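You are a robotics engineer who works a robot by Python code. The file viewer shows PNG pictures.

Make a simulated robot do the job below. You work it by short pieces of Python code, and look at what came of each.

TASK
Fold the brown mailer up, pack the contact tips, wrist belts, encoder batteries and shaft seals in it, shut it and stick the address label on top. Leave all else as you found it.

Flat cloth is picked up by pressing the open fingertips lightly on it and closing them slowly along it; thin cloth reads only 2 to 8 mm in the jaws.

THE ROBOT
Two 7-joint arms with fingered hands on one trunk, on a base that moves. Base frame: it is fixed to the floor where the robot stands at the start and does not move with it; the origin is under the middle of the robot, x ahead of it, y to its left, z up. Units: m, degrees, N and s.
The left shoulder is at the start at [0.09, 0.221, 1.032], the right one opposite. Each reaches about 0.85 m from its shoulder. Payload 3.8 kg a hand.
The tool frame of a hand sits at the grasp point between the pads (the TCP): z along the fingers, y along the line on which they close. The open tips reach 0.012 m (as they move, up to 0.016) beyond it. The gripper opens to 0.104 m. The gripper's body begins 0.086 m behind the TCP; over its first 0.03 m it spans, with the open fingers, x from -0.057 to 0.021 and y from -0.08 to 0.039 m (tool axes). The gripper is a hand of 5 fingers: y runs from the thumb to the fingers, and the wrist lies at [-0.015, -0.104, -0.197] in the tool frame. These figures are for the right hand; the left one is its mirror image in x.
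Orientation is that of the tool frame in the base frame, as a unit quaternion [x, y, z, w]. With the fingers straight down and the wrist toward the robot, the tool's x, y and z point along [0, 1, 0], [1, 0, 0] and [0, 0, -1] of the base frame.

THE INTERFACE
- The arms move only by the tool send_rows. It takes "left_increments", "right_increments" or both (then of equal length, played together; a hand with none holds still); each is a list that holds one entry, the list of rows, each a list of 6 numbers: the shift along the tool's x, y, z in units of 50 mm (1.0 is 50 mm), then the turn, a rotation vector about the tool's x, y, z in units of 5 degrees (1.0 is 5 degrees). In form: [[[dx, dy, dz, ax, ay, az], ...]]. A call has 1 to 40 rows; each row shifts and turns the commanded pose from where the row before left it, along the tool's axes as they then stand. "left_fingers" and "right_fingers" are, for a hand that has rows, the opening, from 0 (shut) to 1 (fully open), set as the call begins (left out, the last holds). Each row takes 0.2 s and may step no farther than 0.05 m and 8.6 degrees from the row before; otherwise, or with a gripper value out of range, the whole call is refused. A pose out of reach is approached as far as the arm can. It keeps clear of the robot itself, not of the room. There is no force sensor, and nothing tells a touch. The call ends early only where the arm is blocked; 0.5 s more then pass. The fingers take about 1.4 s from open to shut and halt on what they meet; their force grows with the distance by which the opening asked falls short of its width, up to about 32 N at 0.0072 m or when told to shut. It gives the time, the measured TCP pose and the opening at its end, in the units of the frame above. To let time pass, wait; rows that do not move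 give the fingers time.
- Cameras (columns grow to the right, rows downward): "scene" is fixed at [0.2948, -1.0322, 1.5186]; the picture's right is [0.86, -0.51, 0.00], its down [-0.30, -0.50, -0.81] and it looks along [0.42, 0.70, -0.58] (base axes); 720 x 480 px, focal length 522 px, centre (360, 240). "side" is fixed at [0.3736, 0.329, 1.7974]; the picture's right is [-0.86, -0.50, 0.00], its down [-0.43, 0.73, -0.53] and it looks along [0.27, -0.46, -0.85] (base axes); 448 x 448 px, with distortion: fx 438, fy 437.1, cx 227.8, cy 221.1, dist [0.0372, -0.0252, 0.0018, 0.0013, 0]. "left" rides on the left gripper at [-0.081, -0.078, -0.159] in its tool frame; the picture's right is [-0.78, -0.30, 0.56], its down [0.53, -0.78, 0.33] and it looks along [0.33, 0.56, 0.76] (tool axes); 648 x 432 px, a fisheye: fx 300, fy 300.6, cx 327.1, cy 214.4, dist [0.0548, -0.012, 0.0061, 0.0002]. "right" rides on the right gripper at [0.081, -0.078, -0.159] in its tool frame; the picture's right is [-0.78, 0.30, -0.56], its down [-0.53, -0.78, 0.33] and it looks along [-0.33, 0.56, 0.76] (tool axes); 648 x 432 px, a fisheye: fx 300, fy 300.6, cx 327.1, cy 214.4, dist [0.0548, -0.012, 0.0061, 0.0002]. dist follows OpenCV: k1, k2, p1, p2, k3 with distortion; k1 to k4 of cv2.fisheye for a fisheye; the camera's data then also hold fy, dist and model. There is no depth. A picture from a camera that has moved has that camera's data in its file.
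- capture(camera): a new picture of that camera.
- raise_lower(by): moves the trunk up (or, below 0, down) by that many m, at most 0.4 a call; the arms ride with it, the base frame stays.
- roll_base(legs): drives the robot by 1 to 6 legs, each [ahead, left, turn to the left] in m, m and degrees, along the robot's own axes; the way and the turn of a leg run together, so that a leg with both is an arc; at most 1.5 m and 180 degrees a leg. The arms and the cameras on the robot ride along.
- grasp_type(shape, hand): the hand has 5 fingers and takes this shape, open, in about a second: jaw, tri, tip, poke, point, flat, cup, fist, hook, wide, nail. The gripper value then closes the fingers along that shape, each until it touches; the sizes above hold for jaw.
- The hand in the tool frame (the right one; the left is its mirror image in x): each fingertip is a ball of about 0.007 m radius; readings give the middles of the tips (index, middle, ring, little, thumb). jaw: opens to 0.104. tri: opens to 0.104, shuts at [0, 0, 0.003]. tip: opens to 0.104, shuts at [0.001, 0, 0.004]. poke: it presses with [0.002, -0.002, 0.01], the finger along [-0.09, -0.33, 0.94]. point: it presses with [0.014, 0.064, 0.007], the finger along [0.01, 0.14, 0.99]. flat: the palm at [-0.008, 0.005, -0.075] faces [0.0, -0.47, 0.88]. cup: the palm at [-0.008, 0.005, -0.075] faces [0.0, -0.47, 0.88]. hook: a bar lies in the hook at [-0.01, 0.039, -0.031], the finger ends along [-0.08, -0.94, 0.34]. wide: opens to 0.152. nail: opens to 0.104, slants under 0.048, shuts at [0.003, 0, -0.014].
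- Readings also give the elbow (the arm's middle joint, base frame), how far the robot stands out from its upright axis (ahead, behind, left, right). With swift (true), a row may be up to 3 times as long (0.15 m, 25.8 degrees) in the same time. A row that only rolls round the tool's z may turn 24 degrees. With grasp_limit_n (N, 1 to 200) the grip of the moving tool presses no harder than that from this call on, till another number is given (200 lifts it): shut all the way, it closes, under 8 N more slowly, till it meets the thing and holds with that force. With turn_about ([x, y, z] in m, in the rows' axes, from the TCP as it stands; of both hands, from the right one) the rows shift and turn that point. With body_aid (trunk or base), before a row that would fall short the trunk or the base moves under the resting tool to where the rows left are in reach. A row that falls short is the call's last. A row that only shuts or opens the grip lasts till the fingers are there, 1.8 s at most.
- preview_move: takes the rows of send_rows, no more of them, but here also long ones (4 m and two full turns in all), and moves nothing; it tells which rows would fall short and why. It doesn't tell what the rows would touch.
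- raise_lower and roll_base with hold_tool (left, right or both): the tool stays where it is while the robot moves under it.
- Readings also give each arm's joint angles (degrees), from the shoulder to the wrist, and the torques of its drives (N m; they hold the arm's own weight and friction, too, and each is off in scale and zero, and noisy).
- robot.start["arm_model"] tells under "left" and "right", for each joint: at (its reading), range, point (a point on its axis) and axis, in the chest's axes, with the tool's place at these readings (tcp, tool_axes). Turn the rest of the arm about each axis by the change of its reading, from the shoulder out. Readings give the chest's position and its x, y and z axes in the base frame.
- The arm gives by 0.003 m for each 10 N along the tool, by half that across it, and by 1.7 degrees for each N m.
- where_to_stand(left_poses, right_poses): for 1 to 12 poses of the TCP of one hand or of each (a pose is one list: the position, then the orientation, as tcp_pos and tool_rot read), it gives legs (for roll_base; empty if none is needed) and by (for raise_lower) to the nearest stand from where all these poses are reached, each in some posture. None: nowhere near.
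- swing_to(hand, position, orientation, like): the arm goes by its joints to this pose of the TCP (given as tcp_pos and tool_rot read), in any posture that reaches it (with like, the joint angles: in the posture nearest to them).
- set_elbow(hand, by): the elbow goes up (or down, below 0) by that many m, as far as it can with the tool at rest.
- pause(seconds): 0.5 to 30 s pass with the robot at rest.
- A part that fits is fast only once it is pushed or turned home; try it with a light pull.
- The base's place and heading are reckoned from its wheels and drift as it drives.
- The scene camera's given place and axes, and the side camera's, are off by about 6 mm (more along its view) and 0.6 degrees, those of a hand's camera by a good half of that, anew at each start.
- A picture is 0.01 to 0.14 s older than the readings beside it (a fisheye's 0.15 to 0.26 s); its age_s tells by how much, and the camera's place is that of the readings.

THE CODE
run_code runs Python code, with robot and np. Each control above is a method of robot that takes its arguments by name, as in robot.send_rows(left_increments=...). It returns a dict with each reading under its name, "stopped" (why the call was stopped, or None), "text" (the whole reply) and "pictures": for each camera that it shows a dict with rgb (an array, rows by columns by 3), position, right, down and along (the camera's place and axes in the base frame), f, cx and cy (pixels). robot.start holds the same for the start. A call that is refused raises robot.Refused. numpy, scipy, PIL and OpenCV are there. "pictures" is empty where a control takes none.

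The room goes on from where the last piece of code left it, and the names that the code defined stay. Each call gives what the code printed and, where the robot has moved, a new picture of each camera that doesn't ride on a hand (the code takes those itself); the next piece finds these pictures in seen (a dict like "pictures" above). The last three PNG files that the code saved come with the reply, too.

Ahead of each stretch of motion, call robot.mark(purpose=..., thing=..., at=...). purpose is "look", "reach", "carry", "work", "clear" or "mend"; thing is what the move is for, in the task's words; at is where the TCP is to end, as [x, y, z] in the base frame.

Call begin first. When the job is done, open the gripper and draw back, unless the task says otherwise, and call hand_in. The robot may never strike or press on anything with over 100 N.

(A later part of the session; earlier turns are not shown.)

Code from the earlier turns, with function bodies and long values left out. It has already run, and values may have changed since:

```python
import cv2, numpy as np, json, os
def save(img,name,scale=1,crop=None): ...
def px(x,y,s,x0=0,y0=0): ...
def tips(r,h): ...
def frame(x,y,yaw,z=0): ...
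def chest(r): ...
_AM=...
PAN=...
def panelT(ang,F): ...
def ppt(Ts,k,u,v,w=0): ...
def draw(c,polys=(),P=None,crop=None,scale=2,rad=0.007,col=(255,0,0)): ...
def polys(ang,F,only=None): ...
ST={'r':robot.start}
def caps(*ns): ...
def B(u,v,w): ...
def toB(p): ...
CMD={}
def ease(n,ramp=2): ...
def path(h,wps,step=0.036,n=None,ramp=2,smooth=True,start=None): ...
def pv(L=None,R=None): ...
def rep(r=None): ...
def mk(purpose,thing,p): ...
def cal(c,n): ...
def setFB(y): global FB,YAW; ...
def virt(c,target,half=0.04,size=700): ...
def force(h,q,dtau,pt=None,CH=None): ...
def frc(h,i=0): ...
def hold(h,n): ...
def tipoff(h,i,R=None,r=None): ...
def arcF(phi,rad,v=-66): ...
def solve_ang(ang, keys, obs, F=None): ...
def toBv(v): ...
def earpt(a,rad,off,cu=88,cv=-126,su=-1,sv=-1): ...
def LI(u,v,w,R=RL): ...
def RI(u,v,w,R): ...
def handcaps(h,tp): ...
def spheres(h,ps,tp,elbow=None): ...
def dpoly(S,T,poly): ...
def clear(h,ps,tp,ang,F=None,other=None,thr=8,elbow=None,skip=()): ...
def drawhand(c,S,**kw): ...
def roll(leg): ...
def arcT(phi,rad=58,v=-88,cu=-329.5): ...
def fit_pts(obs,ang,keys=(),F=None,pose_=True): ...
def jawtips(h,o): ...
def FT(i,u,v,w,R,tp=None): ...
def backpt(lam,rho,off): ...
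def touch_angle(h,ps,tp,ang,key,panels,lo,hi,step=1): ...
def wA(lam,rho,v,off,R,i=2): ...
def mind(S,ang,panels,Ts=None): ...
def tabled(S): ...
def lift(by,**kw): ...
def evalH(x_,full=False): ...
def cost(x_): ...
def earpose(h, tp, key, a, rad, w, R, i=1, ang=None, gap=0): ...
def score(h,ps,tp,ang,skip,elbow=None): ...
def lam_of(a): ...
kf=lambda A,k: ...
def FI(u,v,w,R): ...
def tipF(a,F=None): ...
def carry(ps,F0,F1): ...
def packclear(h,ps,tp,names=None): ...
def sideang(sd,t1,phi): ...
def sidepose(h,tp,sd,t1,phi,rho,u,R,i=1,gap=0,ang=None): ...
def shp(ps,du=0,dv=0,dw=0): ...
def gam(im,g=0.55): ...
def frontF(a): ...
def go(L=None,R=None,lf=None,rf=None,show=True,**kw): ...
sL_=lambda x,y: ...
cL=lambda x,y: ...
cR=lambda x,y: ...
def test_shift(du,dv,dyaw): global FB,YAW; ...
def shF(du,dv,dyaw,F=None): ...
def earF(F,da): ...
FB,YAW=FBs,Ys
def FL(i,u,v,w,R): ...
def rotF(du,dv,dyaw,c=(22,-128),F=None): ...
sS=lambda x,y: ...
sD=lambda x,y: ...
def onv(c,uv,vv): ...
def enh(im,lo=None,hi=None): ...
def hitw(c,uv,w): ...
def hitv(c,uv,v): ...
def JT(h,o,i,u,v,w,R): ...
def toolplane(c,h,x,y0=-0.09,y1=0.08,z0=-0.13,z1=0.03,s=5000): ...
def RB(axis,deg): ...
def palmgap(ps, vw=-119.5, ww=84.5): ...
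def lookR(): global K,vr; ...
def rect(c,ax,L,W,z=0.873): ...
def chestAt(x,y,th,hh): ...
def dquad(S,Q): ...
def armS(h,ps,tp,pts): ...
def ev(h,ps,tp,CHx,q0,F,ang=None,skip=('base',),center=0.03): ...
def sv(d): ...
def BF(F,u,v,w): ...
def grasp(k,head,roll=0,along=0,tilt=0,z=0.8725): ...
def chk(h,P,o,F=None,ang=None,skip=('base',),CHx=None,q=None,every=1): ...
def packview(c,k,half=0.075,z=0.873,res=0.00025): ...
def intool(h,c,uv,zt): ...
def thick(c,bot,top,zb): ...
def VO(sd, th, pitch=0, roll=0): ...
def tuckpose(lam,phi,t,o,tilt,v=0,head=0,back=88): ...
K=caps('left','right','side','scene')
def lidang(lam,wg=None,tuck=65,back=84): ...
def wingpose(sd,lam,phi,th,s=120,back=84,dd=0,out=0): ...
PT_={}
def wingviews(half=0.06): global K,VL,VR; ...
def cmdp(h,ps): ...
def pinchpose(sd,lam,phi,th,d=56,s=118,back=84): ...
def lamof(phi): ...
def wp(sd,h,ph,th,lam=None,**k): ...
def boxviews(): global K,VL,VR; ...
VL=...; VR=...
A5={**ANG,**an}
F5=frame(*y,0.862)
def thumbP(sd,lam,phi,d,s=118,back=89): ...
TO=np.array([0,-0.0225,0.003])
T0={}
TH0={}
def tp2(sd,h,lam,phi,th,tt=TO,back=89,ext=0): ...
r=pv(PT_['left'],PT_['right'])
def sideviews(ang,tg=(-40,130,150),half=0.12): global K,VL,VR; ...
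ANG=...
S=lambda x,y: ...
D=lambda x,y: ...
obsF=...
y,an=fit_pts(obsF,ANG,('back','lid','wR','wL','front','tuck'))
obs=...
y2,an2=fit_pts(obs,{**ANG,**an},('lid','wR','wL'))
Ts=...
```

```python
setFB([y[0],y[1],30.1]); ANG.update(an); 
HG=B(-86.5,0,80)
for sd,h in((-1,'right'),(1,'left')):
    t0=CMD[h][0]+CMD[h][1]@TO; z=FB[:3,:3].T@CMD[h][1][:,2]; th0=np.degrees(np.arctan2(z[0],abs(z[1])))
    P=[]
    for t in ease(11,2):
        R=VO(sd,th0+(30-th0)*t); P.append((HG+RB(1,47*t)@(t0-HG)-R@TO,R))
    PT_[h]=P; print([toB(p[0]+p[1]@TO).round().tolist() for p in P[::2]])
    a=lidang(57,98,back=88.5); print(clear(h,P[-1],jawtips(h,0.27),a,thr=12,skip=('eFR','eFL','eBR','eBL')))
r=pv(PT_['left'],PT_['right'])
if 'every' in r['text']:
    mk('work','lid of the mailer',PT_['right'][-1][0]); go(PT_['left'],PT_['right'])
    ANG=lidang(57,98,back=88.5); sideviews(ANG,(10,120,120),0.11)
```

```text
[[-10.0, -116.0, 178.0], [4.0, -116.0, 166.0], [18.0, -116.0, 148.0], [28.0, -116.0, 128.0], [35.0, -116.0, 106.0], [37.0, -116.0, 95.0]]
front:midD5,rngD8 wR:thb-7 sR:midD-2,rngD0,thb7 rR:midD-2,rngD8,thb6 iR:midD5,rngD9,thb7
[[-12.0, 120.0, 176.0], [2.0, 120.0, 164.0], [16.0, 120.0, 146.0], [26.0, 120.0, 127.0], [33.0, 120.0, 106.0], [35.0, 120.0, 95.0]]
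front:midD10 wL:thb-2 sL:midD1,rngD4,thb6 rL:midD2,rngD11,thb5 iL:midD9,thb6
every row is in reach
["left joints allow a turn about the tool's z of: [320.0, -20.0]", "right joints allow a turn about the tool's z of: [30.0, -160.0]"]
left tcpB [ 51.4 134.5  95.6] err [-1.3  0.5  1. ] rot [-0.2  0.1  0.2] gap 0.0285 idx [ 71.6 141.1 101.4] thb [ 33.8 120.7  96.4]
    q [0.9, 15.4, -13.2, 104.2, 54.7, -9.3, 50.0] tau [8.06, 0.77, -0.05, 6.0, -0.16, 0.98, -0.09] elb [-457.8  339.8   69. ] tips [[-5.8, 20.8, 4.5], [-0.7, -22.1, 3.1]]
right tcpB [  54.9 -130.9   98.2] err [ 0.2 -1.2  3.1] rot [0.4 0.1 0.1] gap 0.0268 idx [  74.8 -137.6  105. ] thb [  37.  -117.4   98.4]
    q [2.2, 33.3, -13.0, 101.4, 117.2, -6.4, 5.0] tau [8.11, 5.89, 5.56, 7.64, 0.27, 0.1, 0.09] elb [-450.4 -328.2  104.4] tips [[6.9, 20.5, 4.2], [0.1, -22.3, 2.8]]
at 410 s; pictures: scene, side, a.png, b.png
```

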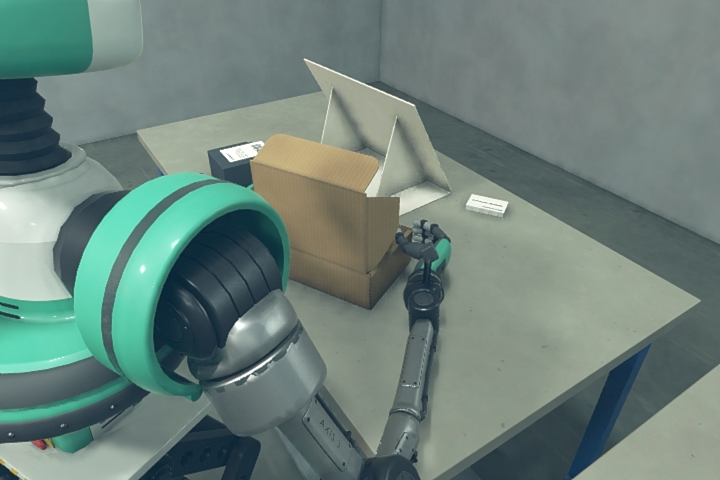

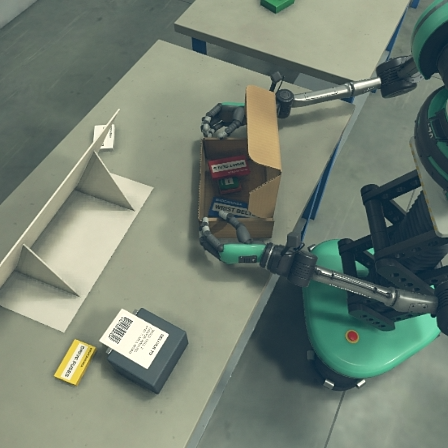

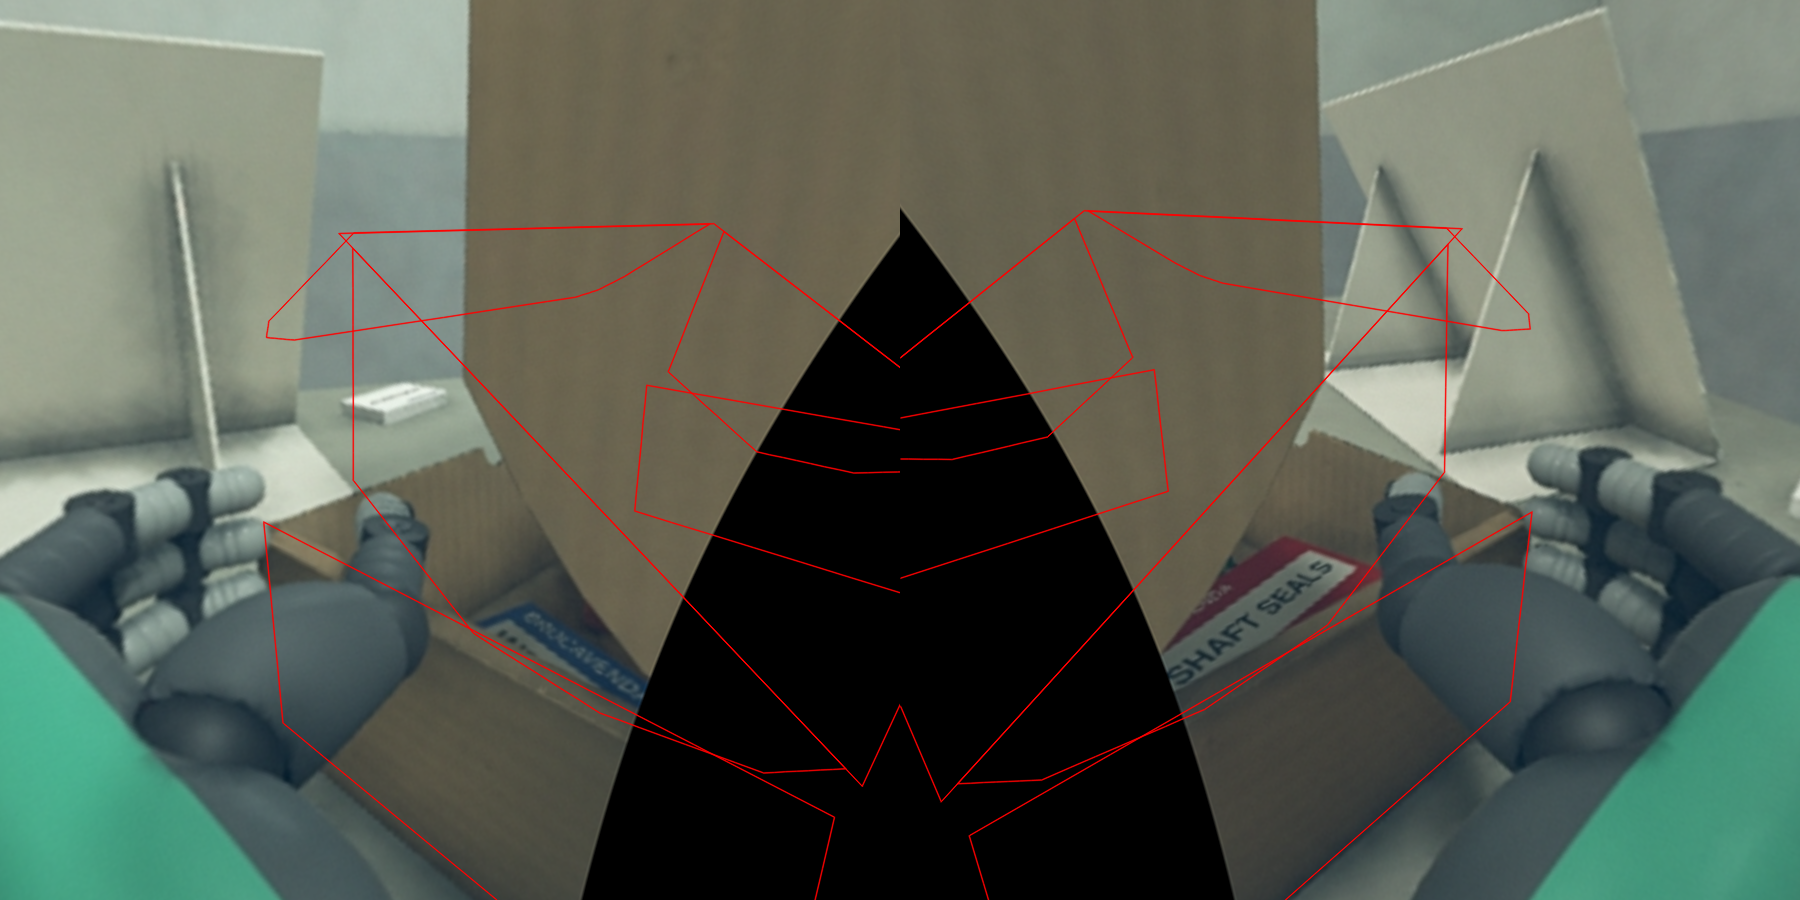

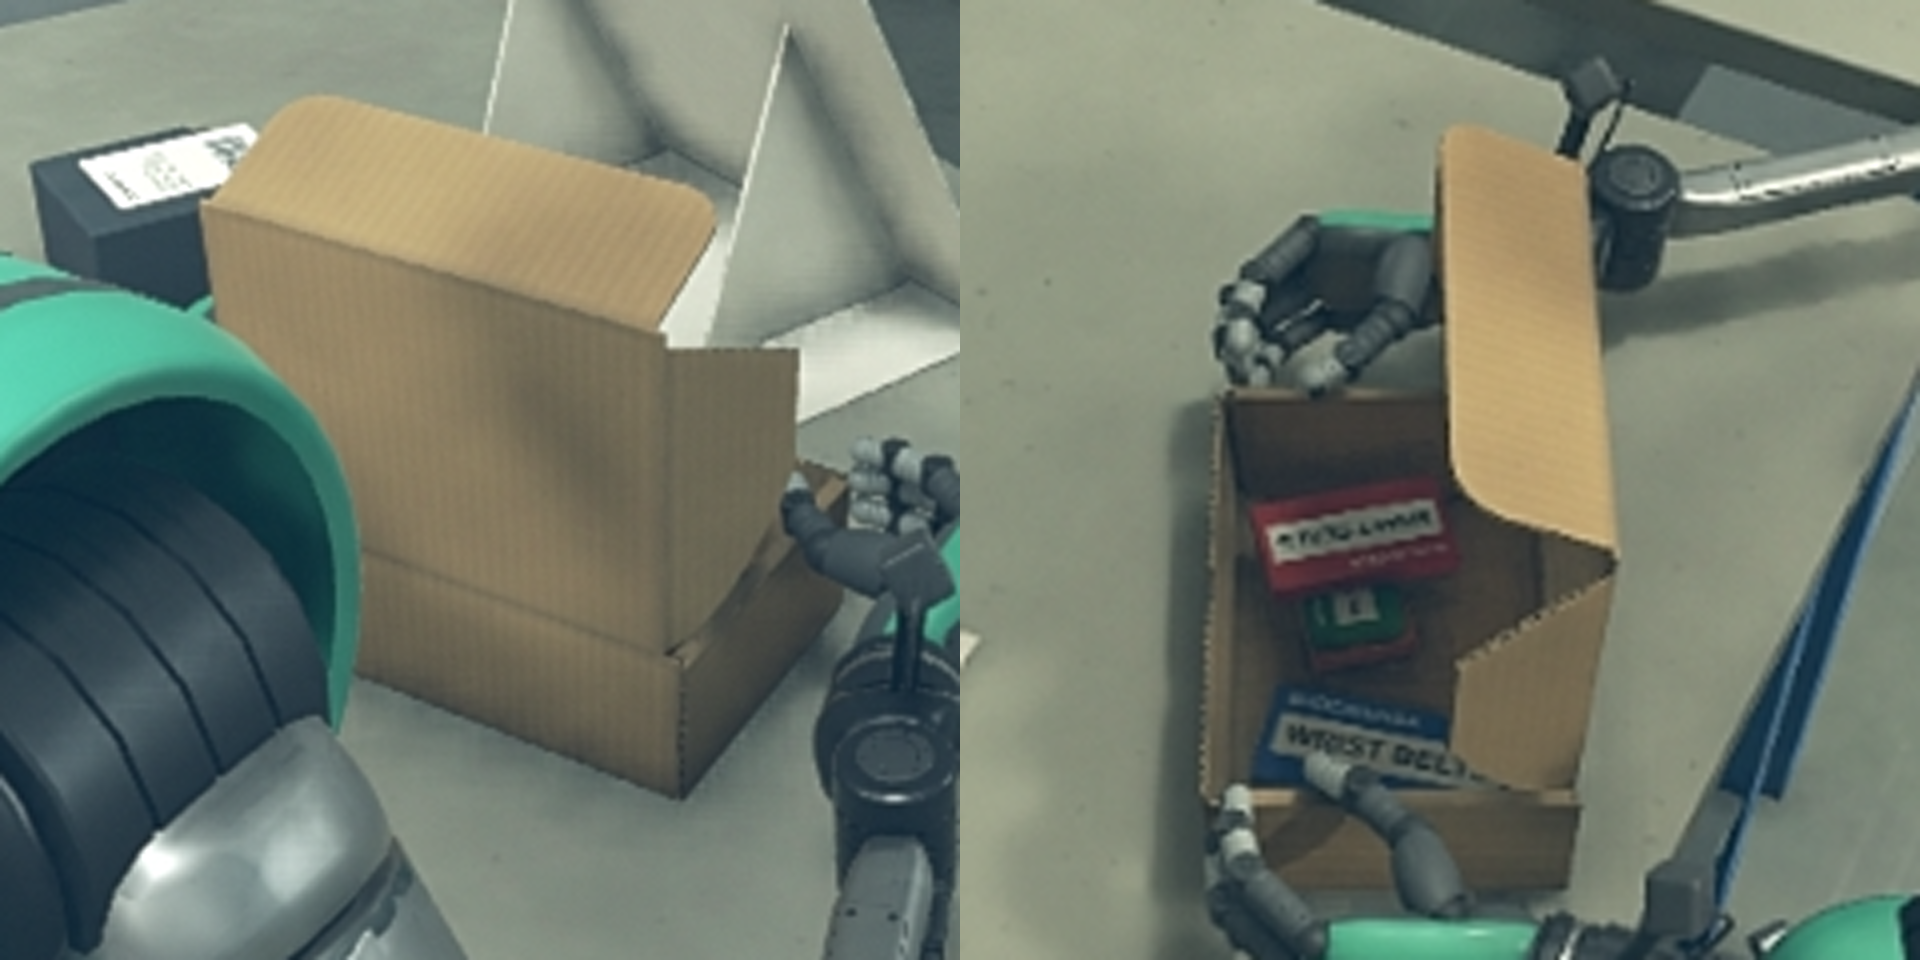

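```python
obsF=[(K['side'],'front',164.5,-128,D(1222,392)),(K['side'],'front',164.5,128,D(1205,797)),(K['side'],'base',-85,130,D(1568,883)),(K['side'],'lid',-329.5,116,D(1617,558)),(K['side'],'lid',-329.5,-116,D(1582,162)),(K['side'],'wL',-298,188,D(1457,662)),(K['side'],'wL',-237,188,D(1452,757)),
      (K['scene'],'base',-85,-130,S(682,796)),(K['scene'],'back',-164.5,-128,S(682,660)),(K['scene'],'lid',-329.5,-118,S(664,334)),(K['scene'],'lid',-329.5,118,S(202,202)),(K['scene'],'wR',-298,-188,S(797,350)),
      (K['side'],'tuck',-396,107,D(1466,500)),(K['side'],'tuck',-396,-107,D(1452,129))]
y,an=fit_pts(obsF,lidang(0,73,back=88),('back','lid','wR','wL','tuck')); print(toB(np.r_[y[:2],0.862]))
setFB(y); ANG.update(an)
def LF(lam,back=None):
    # lid frame: origin at hinge, x = s (along the lid), y = v, z = outward normal (behind / on top)
    back=ANG['back'] if back is None else back
    o=B(-84.5-80*np.cos(np.radians(back)),0,80*np.sin(np.radians(back))); l=np.radians(lam)
    M=np.eye(4); M[:3,:3]=FB[:3,:3]@np.array([[np.sin(l),0,-np.cos(l)],[0,1,0],[np.cos(l),0,np.sin(l)]]); M[:3,3]=o; return M
def corner(sd,lam,o=0.6,th=32,s=130,gapT=0.5,fv=122.5,ret=0):
    h='left' if sd>0 else 'right'; tp=jawtips(h,o); R=RB(1,lam)@VO(sd,th); M=LF(lam); Rl=M[:3,:3].T@R
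    tl=tp@Rl.T*1000
    p=np.array([s-tl[4,0],sd*fv-tl[1,1],7.5+gapT-tl[4,2]])-Rl[:,2]*ret
    return ((M@np.r_[p/1000,1])[:3],R),(tl+p).round(1)
lam0=ANG['back']+ANG['lid']-90; print(lam0)
CH=chest(ST['r'])
for sd,h in((-1,'right'),(1,'left')):
    q=ST['r'][h+'_joint angles']
    for lam in(lam0,30,57):
        ps,tl=corner(sd,lam); a=lidang(lam,92,back=88.5); d=ev(h,ps,jawtips(h,0.6),CH,q,FB,a,skip=('base','wR','wL','lid'),center=0); q=d['q']
        print(h,round(lam),toB(ps[0]),sv(d),toB(d['el']),toB(d['pts'][5]))
    print(tl.tolist(),clear(h,ps,jawtips(h,0.6),a,thr=12,skip=('eFR','eFL','eBR','eBL')))
```

```text
[ 0.6852 -0.2684 29.8616 89.1121  0.565  65.9825 64.4242 69.1278] [ 0.2 -0.7  0.3  0.9 -1.   1.8  0.3 -0.3  0.6 -1.   0.3  1.1 -0.2 -1.2  0.6  1.   0.1  1.   0.3 -0.7 -1.1 -1.7  0.5 -0.8 -0.1  0.  -0.1 -0.1]
[0.6 0.2 0. ]
-0.3228531965593362
right 0 [ -64.5 -108.9  210.1] e0 q[-19, 73, -10, 140, 129, 30, 17] mar4(j4) cl27 tuck:thb elz1.12 [-482.  -453.4  257.9] [-257.6 -220.9  194. ]
right 30 [  -1.7 -108.9  181.6] e14 q[123, 72, -146, 128, 163, 27, 31] mar1(j3) cl27 tuck:thb elz1.25 [-366.5 -448.5  384. ] [-176.9 -228.8  228.3]
right 57 [  35.2 -108.9  132.4] e0 q[131, 54, -146, 112, 87, -23, 140] mar1(j3) cl-1 rR:rngD elz1.31 [-307.5 -402.   444.5] [ -82.5 -220.8  286.2]
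[[136.0, -123.0, -58.2], [119.0, -122.5, -58.5], [102.4, -126.4, -57.2], [87.4, -139.6, -47.8], [130.0, -82.8, 8.0]] lid:thb-2 wR:idxD-2,midD-3,rngD1 sR:midD8,rngD0,litD4 rR:midD6,rngD-2,litD4 iR:midD7,rngD1,litD12
left 0 [-64.5 108.9 210.1] e0 q[-21, -7, -8, 140, 31, -32, 53] mar4(j4) cl27 tuck:thb elz0.94 [-566.   227.7   78.6] [-257.6  220.8  194.1]
left 30 [ -1.7 108.9 181.6] e0 q[4, -22, -2, 131, 8, -76, 70] mar1(j2) cl27 tuck:thb elz0.94 [-443.1  155.8   83. ] [-176.5  220.8  265.2]
left 57 [ 35.2 108.9 132.4] e0 q[24, -22, 5, 112, 1, -100, 80] mar1(j2) cl-1 rL:rngD elz0.97 [-352.1  160.7  106.6] [-82.6 220.8 286.1]
[[136.0, 123.0, -58.2], [119.0, 122.5, -58.5], [102.4, 126.4, -57.2], [87.4, 139.6, -47.8], [130.0, 82.8, 8.0]] lid:thb-2 wL:idxD-2,midD-3,rngD1 sL:midD8,rngD0,litD4 rL:midD6,rngD-2,litD4 iL:midD7,rngD1,litD12
at 410 s; pictures: none, as the robot has not moved
```

```python
import inspect
print(PAN); print(ANG)
print({h:_AM[h]['rng'].tolist() for h in _AM})
sideviews(ANG); rep()
save(np.hstack([cv2.resize(K['scene']['rgb'],(1440,960)),cv2.resize(K['side']['rgb'],(960,960))]),'c.png')
```

```text
{'base': (None, None, None, [(-84.5, -128.5), (84.5, -128.5), (84.5, 128.5), (-84.5, 128.5)]), 'front': ('base', (84.5, 0), (1, 0), [(84.5, -126), (164.5, -126), (164.5, 126), (84.5, 126)]), 'back': ('base', (-84.5, 0), (-1, 0), [(-84.5, -126), (-164.5, -126), (-164.5, 126), (-84.5, 126)]), 'eFL': ('front', (0, 126), (0, 1), [(88, 126), (88, 206), (146, 206), (158, 182), (162, 126)]), 'eFR': ('front', (0, -126), (0, -1), [(88, -126), (88, -206), (146, -206), (158, -182), (162, -126)]), 'eBL': ('back', (0, 126), (0, 1), [(-88, 126), (-88, 206), (-146, 206), (-158, 182), (-162, 126)]), 'eBR': ('back', (0, -126), (0, -1), [(-88, -126), (-88, -206), (-146, -206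), (-158, -182), (-162, -126)]), 'lid': ('back', (-164.5, 0), (-1, 0), [(-164.5, -118), (-329.5, -118), (-329.5, 118), (-164.5, 118)]), 'wL': ('lid', (0, 118), (0, 1), [(-168, 118), (-173, 135), (-200, 165), (-237, 188), (-298, 188), (-323, 118)]), 'wR': ('lid', (0, -118), (0, -1), [(-168, -118), (-173, -135), (-200, -165), (-237, -188), (-298, -188), (-323, -118)]), 'tuck': ('lid', (-329.5, 0), (-1, 0), [(-329.5, -113), (-382, -113), (-396, -107), (-402.5, -92), (-402.5, 92), (-396, 107), (-382, 113), (-329.5, 113)]), 'sL': ('base', (0, 128.5), (0, 1), [(-85, 128.5), (85, 128.5), (85, 208.5), (-85, 208.5)]), 'rL': ('sL', (0, 208.5), (0, 1), [(-83, 208.5), (83, 208.5), (83, 215), (-83, 215)]), 'iL': ('rL', (0, 215), (0, 1), [(-82, 215), (82, 215), (80, 293), (-80, 293)]), 'sR': ('base', (0, -128.5), (0, -1), [(-85, -128.5), (85, -128.5), (85, -208.5), (-85, -208.5)]), 'rR': ('sR', (0, -208.5), (0, -1), [(-83, -208.5), (83, -208.5), (83, -215), (-83, -215)]), 'iR': ('rR', (0, -215), (0, -1), [(-82, -215), (82, -215), (80, -293), (-80, -293)])}
{'front': np.float64(88.92974789681271), 'eFR': 90, 'eFL': 90, 'tuck': np.float64(69.12781249983965), 'back': np.float64(89.11209698909275), 'lid': np.float64(0.5650498143479155), 'wR': np.float64(65.98253108148701), 'eBR': 90, 'wL': np.float64(64.42416062700701), 'sR': 90, 'rR': 90.0, 'iR': 90.0, 'eBL': 90, 'sL': 90, 'rL': 90.0, 'iL': 90.0}
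{'left': [[-66.0, 170.0], [-23.0, 147.0], [-147.0, 147.0], [2.0, 144.0], [-164.0, 164.0], [-115.0, 115.0], [-172.0, 172.0]], 'right': [[-66.0, 170.0], [-23.0, 147.0], [-147.0, 147.0], [2.0, 144.0], [-164.0, 164.0], [-115.0, 115.0], [-172.0, 172.0]]}
left tcpB [ 50.2 134.6  95.6] err [-1.3  0.5  1. ] rot [-0.2  0.1  0.2] gap 0.0285 idx [ 70.4 141.3 101.4] thb [ 32.7 120.7  96.4]
    q [0.9, 15.4, -13.2, 104.2, 54.7, -9.3, 50.0] tau [8.06, 0.77, -0.05, 6.0, -0.16, 0.98, -0.09] elb [-459.8  337.7   69. ] tips [[-5.8, 20.8, 4.5], [-0.7, -22.1, 3.1]]
right tcpB [  54.8 -130.9   98.2] err [ 0.2 -1.2  3.1] rot [0.4 0.1 0.1] gap 0.0268 idx [  74.7 -137.4  105. ] thb [  36.9 -117.4   98.4]
    q [2.2, 33.3, -13.0, 101.4, 117.2, -6.4, 5.0] tau [8.11, 5.89, 5.56, 7.64, 0.27, 0.1, 0.09] elb [-449.6 -330.3  104.4] tips [[6.9, 20.5, 4.2], [0.1, -22.3, 2.8]]
at 410 s; pictures: a.png, b.png
```

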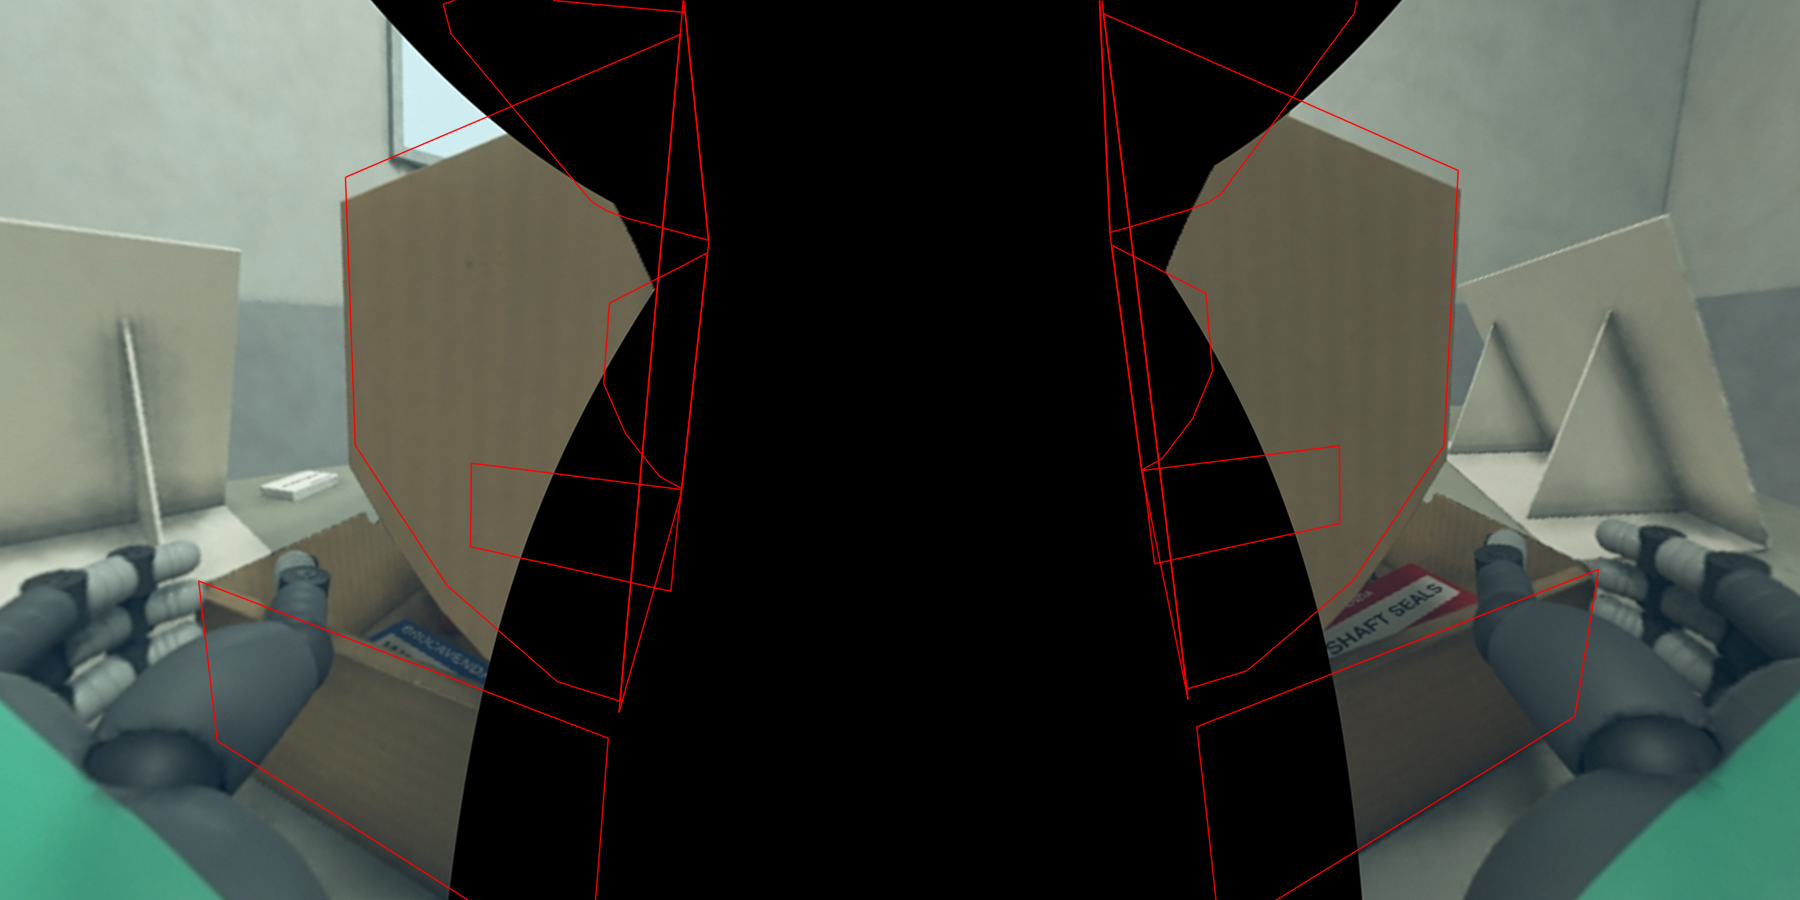

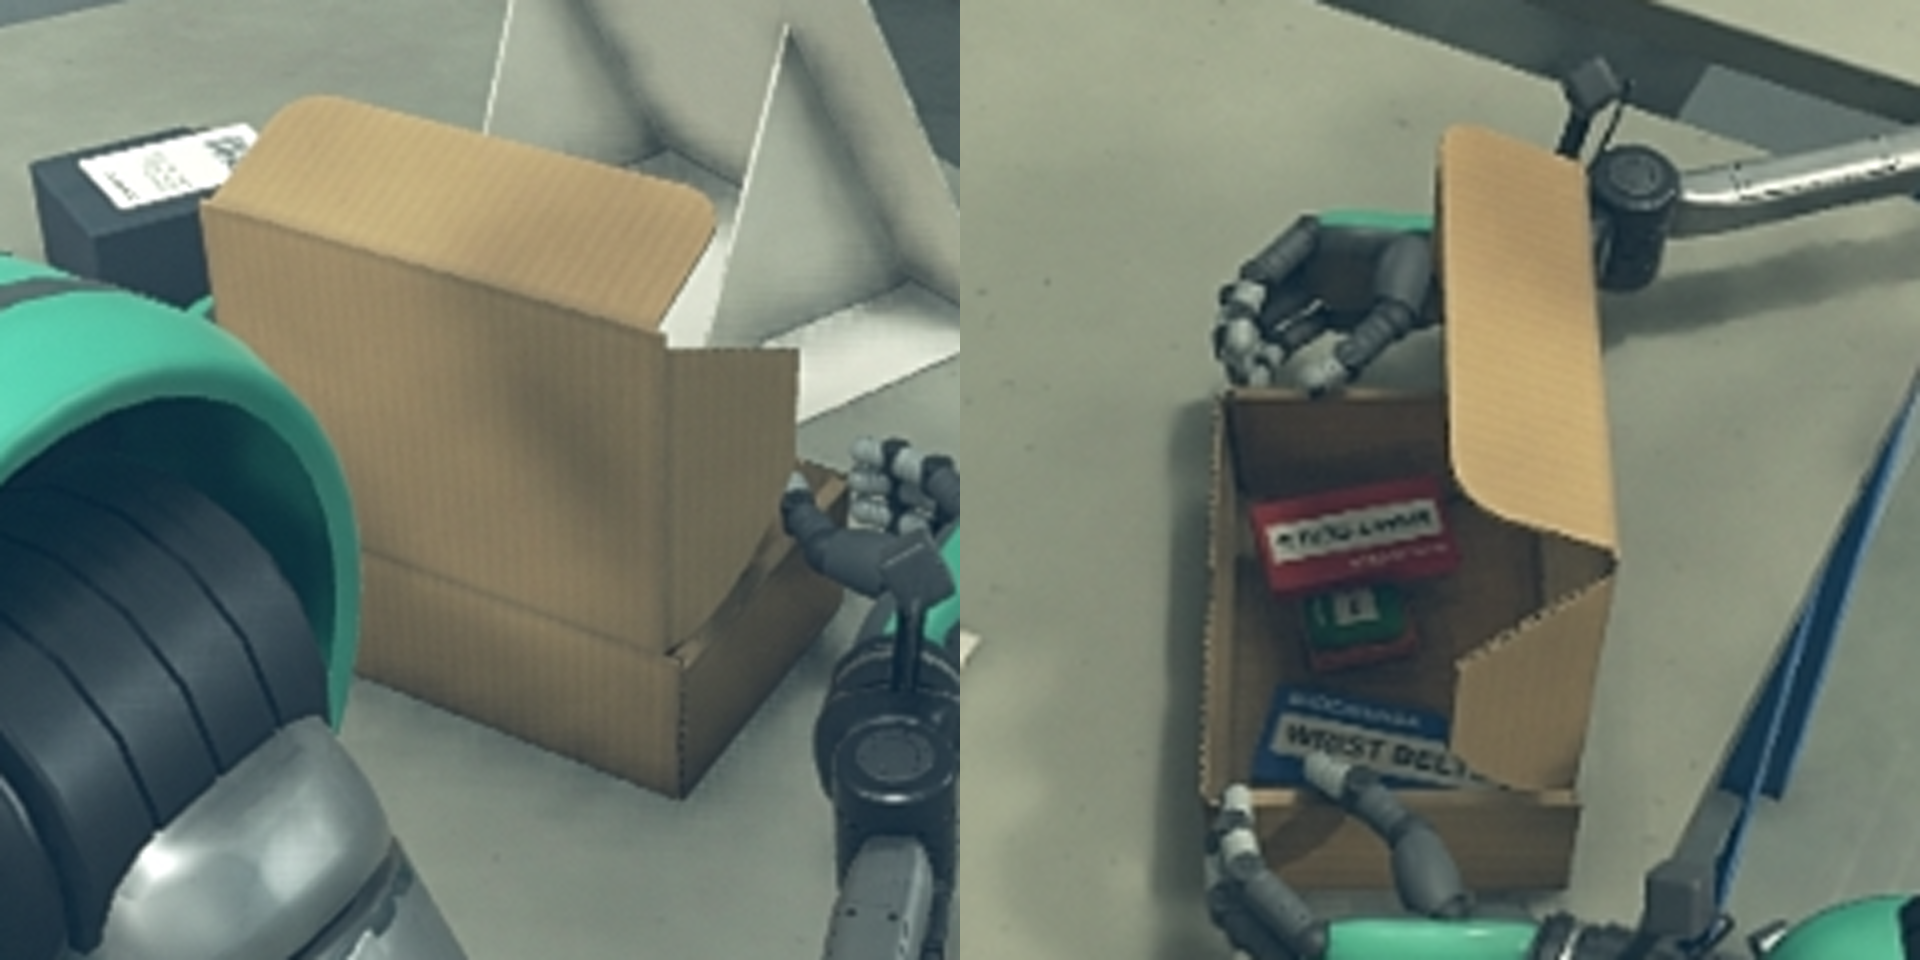

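```python
CH=chest(ST['r'])
def corner(sd,lam,o=0.55,th=20,s=130,gapT=0.5,fv=122.5,ret=0,rho=0):
    h='left' if sd>0 else 'right'; tp=jawtips(h,o); R=RB(1,lam+rho)@VO(sd,th); M=LF(lam); Rl=M[:3,:3].T@R
    tl=tp@Rl.T*1000
    p=np.array([s-tl[4,0],sd*fv-tl[1,1],7.5+gapT-tl[4,2]])-Rl[:,2]*ret
    return ((M@np.r_[p/1000,1])[:3],R),(tl+p).round(1)
for th,o,r0,r1,s0,s1 in[(15,0.52,0,0,128,128),(20,0.55,0,0,128,128),(20,0.55,0,-15,120,112),(15,0.52,0,-15,120,112)]:
  print('==',th,o,r0,r1)
  for sd,h in((1,'left'),(-1,'right')):
    q=ST['r'][h+'_joint angles']
    for lam in(0,17,35,50):
        t=lam/50; ps,tl=corner(sd,lam,o,th,s0+(s1-s0)*t,rho=r0+(r1-r0)*t)
        d=ev(h,ps,jawtips(h,o),CH,q,FB,lidang(lam,90,68,89),skip=('base','wL','wR','lid'),center=0.03); q=d['q']
        print(h,lam,sv(d),tl[[0,2,4]].tolist() if sd>0 else '')
```

```text
== 15 0.52 0 0
left 0 e0 q[-10, 26, -5, 133, 62, -27, 58] mar11(j4) cl29 tuck:thb elz0.95 [[134.0, 123.0, -59.0], [100.5, 126.6, -59.1], [128.0, 106.1, 8.0]]
left 17 e0 q[1, 21, -4, 129, 51, -48, 77] mar15(j4) cl29 tuck:thb elz0.94 [[134.0, 123.0, -59.0], [100.5, 126.6, -59.1], [128.0, 106.1, 8.0]]
left 35 e0 q[13, 21, -7, 120, 50, -65, 91] mar23(j4) cl29 tuck:thb elz0.95 [[134.0, 123.0, -59.0], [100.5, 126.6, -59.1], [128.0, 106.1, 8.0]]
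left 50 e0 q[21, 22, -10, 110, 53, -75, 99] mar33(j4) cl9 rL:litD elz0.96 [[134.0, 123.0, -59.0], [100.5, 126.6, -59.1], [128.0, 106.1, 8.0]]
right 0 e0 q[-21, 54, 6, 129, 120, -12, 21] mar15(j4) cl29 tuck:thb elz1.05 
right 17 e0 q[16, 83, -33, 125, 125, 0, 48] mar19(j4) cl29 tuck:thb elz1.17 
right 35 e0 q[65, 79, -77, 116, 97, -16, 92] mar27(j4) cl29 tuck:thb elz1.18 
right 50 e0 q[67, 72, -75, 107, 103, -32, 95] mar37(j4) cl9 rR:litD elz1.17 
== 20 0.55 0 0
left 0 e0 q[-13, 16, -4, 135, 51, -31, 59] mar8(j4) cl29 tuck:thb elz0.94 [[134.0, 123.0, -60.2], [100.4, 126.6, -59.9], [128.0, 99.3, 8.0]]
left 17 e0 q[-1, 11, -3, 132, 40, -54, 77] mar12(j4) cl29 tuck:thb elz0.93 [[134.0, 123.0, -60.2], [100.5, 126.6, -59.9], [128.0, 99.3, 8.0]]
left 35 e0 q[11, 12, -5, 123, 39, -71, 90] mar20(j4) cl29 tuck:thb elz0.93 [[134.0, 123.0, -60.2], [100.5, 126.6, -59.9], [128.0, 99.3, 8.0]]
left 50 e0 q[20, 14, -7, 113, 42, -81, 99] mar30(j4) cl9 rL:rngD elz0.95 [[134.0, 123.0, -60.2], [100.5, 126.6, -59.9], [128.0, 99.3, 8.0]]
right 0 e0 q[-24, 60, 4, 132, 119, 1, 24] mar11(j4) cl29 tuck:thb elz1.07 
right 17 e0 q[30, 85, -48, 129, 160, 9, 14] mar3(j5) cl29 tuck:thb elz1.18 
right 35 e7 q[126, 71, -146, 118, 163, 3, 36] mar1(j3) cl29 tuck:thb elz1.25 
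right 50 e0 q[120, 66, -136, 111, 108, -17, 104] mar10(j3) cl9 rR:rngD elz1.26 
== 20 0.55 0 -15
left 0 e0 q[-13, 17, -5, 134, 52, -29, 58] mar9(j4) cl37 tuck:thb elz0.94 [[126.0, 123.0, -60.2], [92.4, 126.6, -59.9], [120.0, 99.3, 8.0]]
left 17 e0 q[-4, 12, -4, 131, 43, -45, 71] mar13(j4) cl40 tuck:thb elz0.93 [[129.3, 123.0, -59.4], [95.9, 126.6, -62.1], [117.3, 99.3, 8.0]]
left 35 e0 q[4, 12, -5, 124, 40, -57, 81] mar19(j4) cl26 rL:litD elz0.93 [[132.7, 123.0, -58.0], [99.7, 126.6, -63.8], [114.4, 99.3, 8.0]]
left 50 e0 q[11, 13, -6, 118, 40, -65, 88] mar26(j4) cl5 sL:litD elz0.94 [[135.4, 123.0, -56.3], [103.0, 126.6, -64.8], [112.0, 99.3, 8.0]]
right 0 e0 q[-23, 58, 3, 131, 118, -1, 22] mar12(j4) cl37 tuck:thb elz1.06 
right 17 e0 q[7, 81, -28, 128, 136, 10, 29] mar16(j4) cl40 tuck:thb elz1.16 
right 35 e0 q[101, 79, -122, 121, 159, 8, 26] mar4(j5) cl26 rR:litD elz1.21 
right 50 e0 q[122, 67, -145, 115, 152, 5, 48] mar1(j3) cl5 sR:litD elz1.25 
== 15 0.52 0 -15
left 0 e0 q[-11, 28, -6, 132, 63, -25, 57] mar12(j4) cl37 tuck:thb elz0.96 [[126.0, 123.0, -59.0], [92.5, 126.6, -59.1], [120.0, 106.1, 8.0]]
left 17 e0 q[-2, 23, -5, 128, 54, -40, 71] mar16(j4) cl40 tuck:thb elz0.94 [[129.2, 123.0, -58.2], [95.8, 126.6, -61.2], [117.3, 106.1, 8.0]]
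left 35 e0 q[6, 22, -7, 121, 51, -52, 81] mar22(j4) cl26 rL:litD elz0.94 [[132.5, 123.0, -56.8], [99.6, 126.6, -62.9], [114.4, 106.1, 8.0]]
left 50 e0 q[12, 22, -9, 115, 52, -59, 87] mar29(j4) cl5 sL:litD elz0.95 [[135.1, 123.0, -55.1], [102.8, 126.6, -63.9], [112.0, 106.1, 8.0]]
right 0 e0 q[-20, 52, 6, 128, 120, -13, 19] mar16(j4) cl37 tuck:thb elz1.04 
right 17 e0 q[-4, 73, -13, 124, 119, -3, 42] mar20(j4) cl40 tuck:thb elz1.12 
right 35 e0 q[54, 80, -71, 117, 102, -4, 77] mar26(j4) cl26 rR:litD elz1.17 
right 50 e0 q[58, 75, -73, 111, 100, -15, 85] mar32(j4) cl5 sR:litD elz1.16
at 410 s; pictures: none, as the robot has not moved
```

```python
TH,OO=18,0.535
def cn(sd,lam,**k):
    k.setdefault('rho',-6*lam/50); k.setdefault('s',128-4*lam/50); return corner(sd,lam,OO,TH,**k)[0]
PA={};PB={};PC={}
for sd,h in((1,'left'),(-1,'right')):
    pre=cn(sd,0,ret=42,gapT=3); print(h,toB(pre[0]),toB(cn(sd,0)[0]))
    PA[h]=path(h,[(B(30,sd*175,112),VO(sd,27)),(B(-25,sd*188,165),VO(sd,21)),(B(-68,sd*168,203),VO(sd,TH)),pre],n=12)
    PB[h]=path(h,[cn(sd,0,ret=14,gapT=4),cn(sd,0,gapT=1.5)],n=7,start=pre)
    PC[h]=[cn(sd,l) for l in 50*ease(14)]
    q=chk(h,PA[h],OO,every=2)
    q=chk(h,PB[h],OO,q=q,skip=('base','wL','wR'),every=3)
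    for l,ps in zip(50*ease(14),PC[h]):
        d=ev(h,ps,jawtips(h,OO),CH,q,FB,lidang(l,90,68,89),skip=('base','wL','wR','lid'),center=0); q=d['q']; print('  lam%.0f'%l,sv(d))
r=pv(PA['left']+PB['left']+PC['left'],PA['right']+PB['right']+PC['right']); print(r['text'])
```

```text
left [-77.1 159.3 208. ] [-61.7 119.3 208. ]
0 [ 49. 141.  96.] e0 q[2, 19, -14, 104, 58, -8, 50] mar39(j4) cl6 rL:thb elz0.94
2 [ 35. 171. 108.] e0 q[1, 31, -16, 107, 66, -5, 53] mar36(j4) cl24 rL:thb elz0.96
4 [  8. 184. 131.] e0 q[-3, 41, -15, 114, 71, -3, 55] mar29(j4) cl12 wL:thb elz0.99
6 [-21. 188. 161.] e0 q[-8, 48, -11, 122, 75, -3, 58] mar22(j4) cl21 wL:thb elz1.01
8 [-49. 180. 188.] e0 q[-15, 46, -3, 129, 72, -9, 60] mar14(j4) cl27 wL:thb elz1.01
10 [-73. 164. 206.] e0 q[-18, 40, 0, 135, 66, -15, 63] mar8(j4) cl13 wL:midD elz1.00
11 [-77. 159. 208.] e0 q[-19, 39, 1, 136, 64, -16, 64] mar7(j4) cl11 wL:midD elz0.99
0 [-77. 156. 208.] e0 q[-18, 38, 0, 136, 63, -17, 64] mar7(j4) cl21 lid:thb elz0.99
3 [-70. 135. 208.] e0 q[-14, 31, -4, 136, 55, -22, 66] mar8(j4) cl5 lid:thb elz0.97
6 [-63. 119. 208.] e0 q[-11, 27, -7, 135, 51, -24, 67] mar9(j4) cl-1 lid:thb elz0.96
  lam1 e0 q[-10, 26, -6, 134, 50, -26, 68] mar9(j4) cl29 tuck:thb elz0.95
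  lam4 e0 q[-9, 25, -6, 134, 49, -30, 71] mar10(j4) cl29 tuck:thb elz0.95
  lam8 e0 q[-6, 23, -6, 133, 47, -35, 74] mar11(j4) cl30 tuck:thb elz0.95
  lam12 e0 q[-4, 22, -6, 132, 46, -40, 77] mar12(j4) cl30 tuck:thb elz0.94
  lam17 e0 q[-1, 22, -6, 131, 45, -45, 80] mar13(j4) cl30 tuck:thb elz0.94
  lam21 e0 q[2, 21, -6, 129, 44, -49, 83] mar15(j4) cl31 tuck:thb elz0.94
  lam25 e0 q[4, 21, -7, 127, 44, -52, 86] mar16(j4) cl31 tuck:thb elz0.94
  lam29 e0 q[7, 21, -7, 125, 44, -56, 88] mar18(j4) cl31 tuck:thb elz0.94
  lam33 e0 q[9, 21, -7, 123, 45, -59, 90] mar20(j4) cl32 tuck:thb elz0.94
  lam38 e0 q[11, 20, -8, 121, 45, -62, 92] mar22(j4) cl27 rL:litD elz0.95
  lam42 e0 q[14, 20, -9, 119, 46, -65, 94] mar25(j4) cl20 rL:litD elz0.95
  lam46 e0 q[16, 20, -9, 117, 46, -68, 96] mar27(j4) cl14 rL:litD elz0.95
  lam49 e0 q[17, 20, -9, 115, 47, -70, 97] mar29(j4) cl10 rL:litD elz0.95
  lam50 e0 q[18, 20, -10, 114, 47, -71, 97] mar29(j4) cl8 sL:litD elz0.95
right [ -77.1 -159.3  208. ] [ -61.7 -119.3  208. ]
0 [  51. -137.   96.] e0 q[1, 33, -11, 102, 117, -8, 4] mar42(j4) cl7 rR:thb elz0.97
2 [  35. -166.  107.] e0 q[-3, 35, -5, 104, 120, -14, 4] mar40(j4) cl21 rR:thb elz0.97
4 [  14. -187.  128.] e0 q[-8, 39, 1, 107, 123, -18, 6] mar36(j4) cl19 wR:thb elz0.99
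6 [ -20. -189.  159.] e0 q[-16, 44, 8, 115, 125, -20, 9] mar29(j4) cl23 wR:thb elz1.01
8 [ -48. -179.  187.] e0 q[-23, 47, 13, 122, 126, -19, 13] mar21(j4) cl26 wR:thb elz1.03
10 [ -73. -164.  206.] e0 q[-30, 49, 18, 129, 125, -17, 15] mar15(j4) cl15 wR:midD elz1.05
11 [ -77. -159.  208.] e0 q[-31, 49, 18, 130, 125, -16, 16] mar13(j4) cl12 wR:midD elz1.05
0 [ -77. -156.  208.] e0 q[-31, 50, 18, 131, 125, -15, 16] mar13(j4) cl21 lid:thb elz1.05
3 [ -70. -135.  208.] e0 q[-27, 54, 12, 131, 124, -9, 18] mar12(j4) cl5 lid:thb elz1.06
6 [ -63. -119.  208.] e0 q[-23, 58, 6, 131, 123, -4, 19] mar12(j4) cl-1 lid:thb elz1.07
  lam1 e0 q[-22, 61, 4, 131, 124, -2, 21] mar13(j4) cl29 tuck:thb elz1.08
  lam4 e0 q[-21, 66, 2, 130, 126, 0, 24] mar13(j4) cl29 tuck:thb elz1.10
  lam8 e0 q[-16, 73, -2, 130, 130, 4, 27] mar14(j4) cl30 tuck:thb elz1.13
  lam12 e0 q[-7, 79, -12, 128, 135, 5, 30] mar15(j4) cl30 tuck:thb elz1.15
  lam17 e0 q[12, 83, -31, 127, 145, 6, 25] mar16(j4) cl30 tuck:thb elz1.17
  lam21 e0 q[42, 84, -59, 126, 163, 5, 12] mar1(j5) cl31 tuck:thb elz1.18
  lam25 e0 q[92, 83, -110, 124, 163, 5, 19] mar1(j5) cl31 tuck:thb elz1.20
  lam29 e0 q[114, 80, -133, 122, 163, 5, 25] mar1(j5) cl31 tuck:thb elz1.22
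  lam33 e0 q[124, 75, -143, 120, 163, 4, 30] mar1(j5) cl32 tuck:thb elz1.24
  lam38 e1 q[126, 72, -146, 118, 163, 2, 35] mar1(j3) cl27 rR:litD elz1.25
  lam42 e2 q[126, 69, -146, 115, 163, 0, 39] mar1(j3) cl20 rR:litD elz1.26
  lam46 e3 q[125, 66, -146, 112, 163, -3, 43] mar1(j3) cl14 rR:litD elz1.26
  lam49 e4 q[124, 64, -146, 110, 163, -5, 45] mar1(j3) cl10 rR:litD elz1.26
  lam50 e4 q[124, 63, -146, 109, 163, -6, 46] mar1(j3) cl8 sR:litD elz1.27
every row is in reach
every row is in reach
left fingertips at the last pose, as now bent (base frame): [[0.664, -0.14, 0.996], [0.653, -0.146, 0.984], [0.641, -0.149, 0.973], [0.624, -0.145, 0.963], [0.641, -0.168, 1.021]]
right fingertips at the last pose, as now bent (base frame): [[0.788, -0.351, 0.997], [0.777, -0.357, 0.984], [0.768, -0.365, 0.974], [0.765, -0.383, 0.964], [0.752, -0.358, 1.022]]
at 410 s; pictures: scene, side
```

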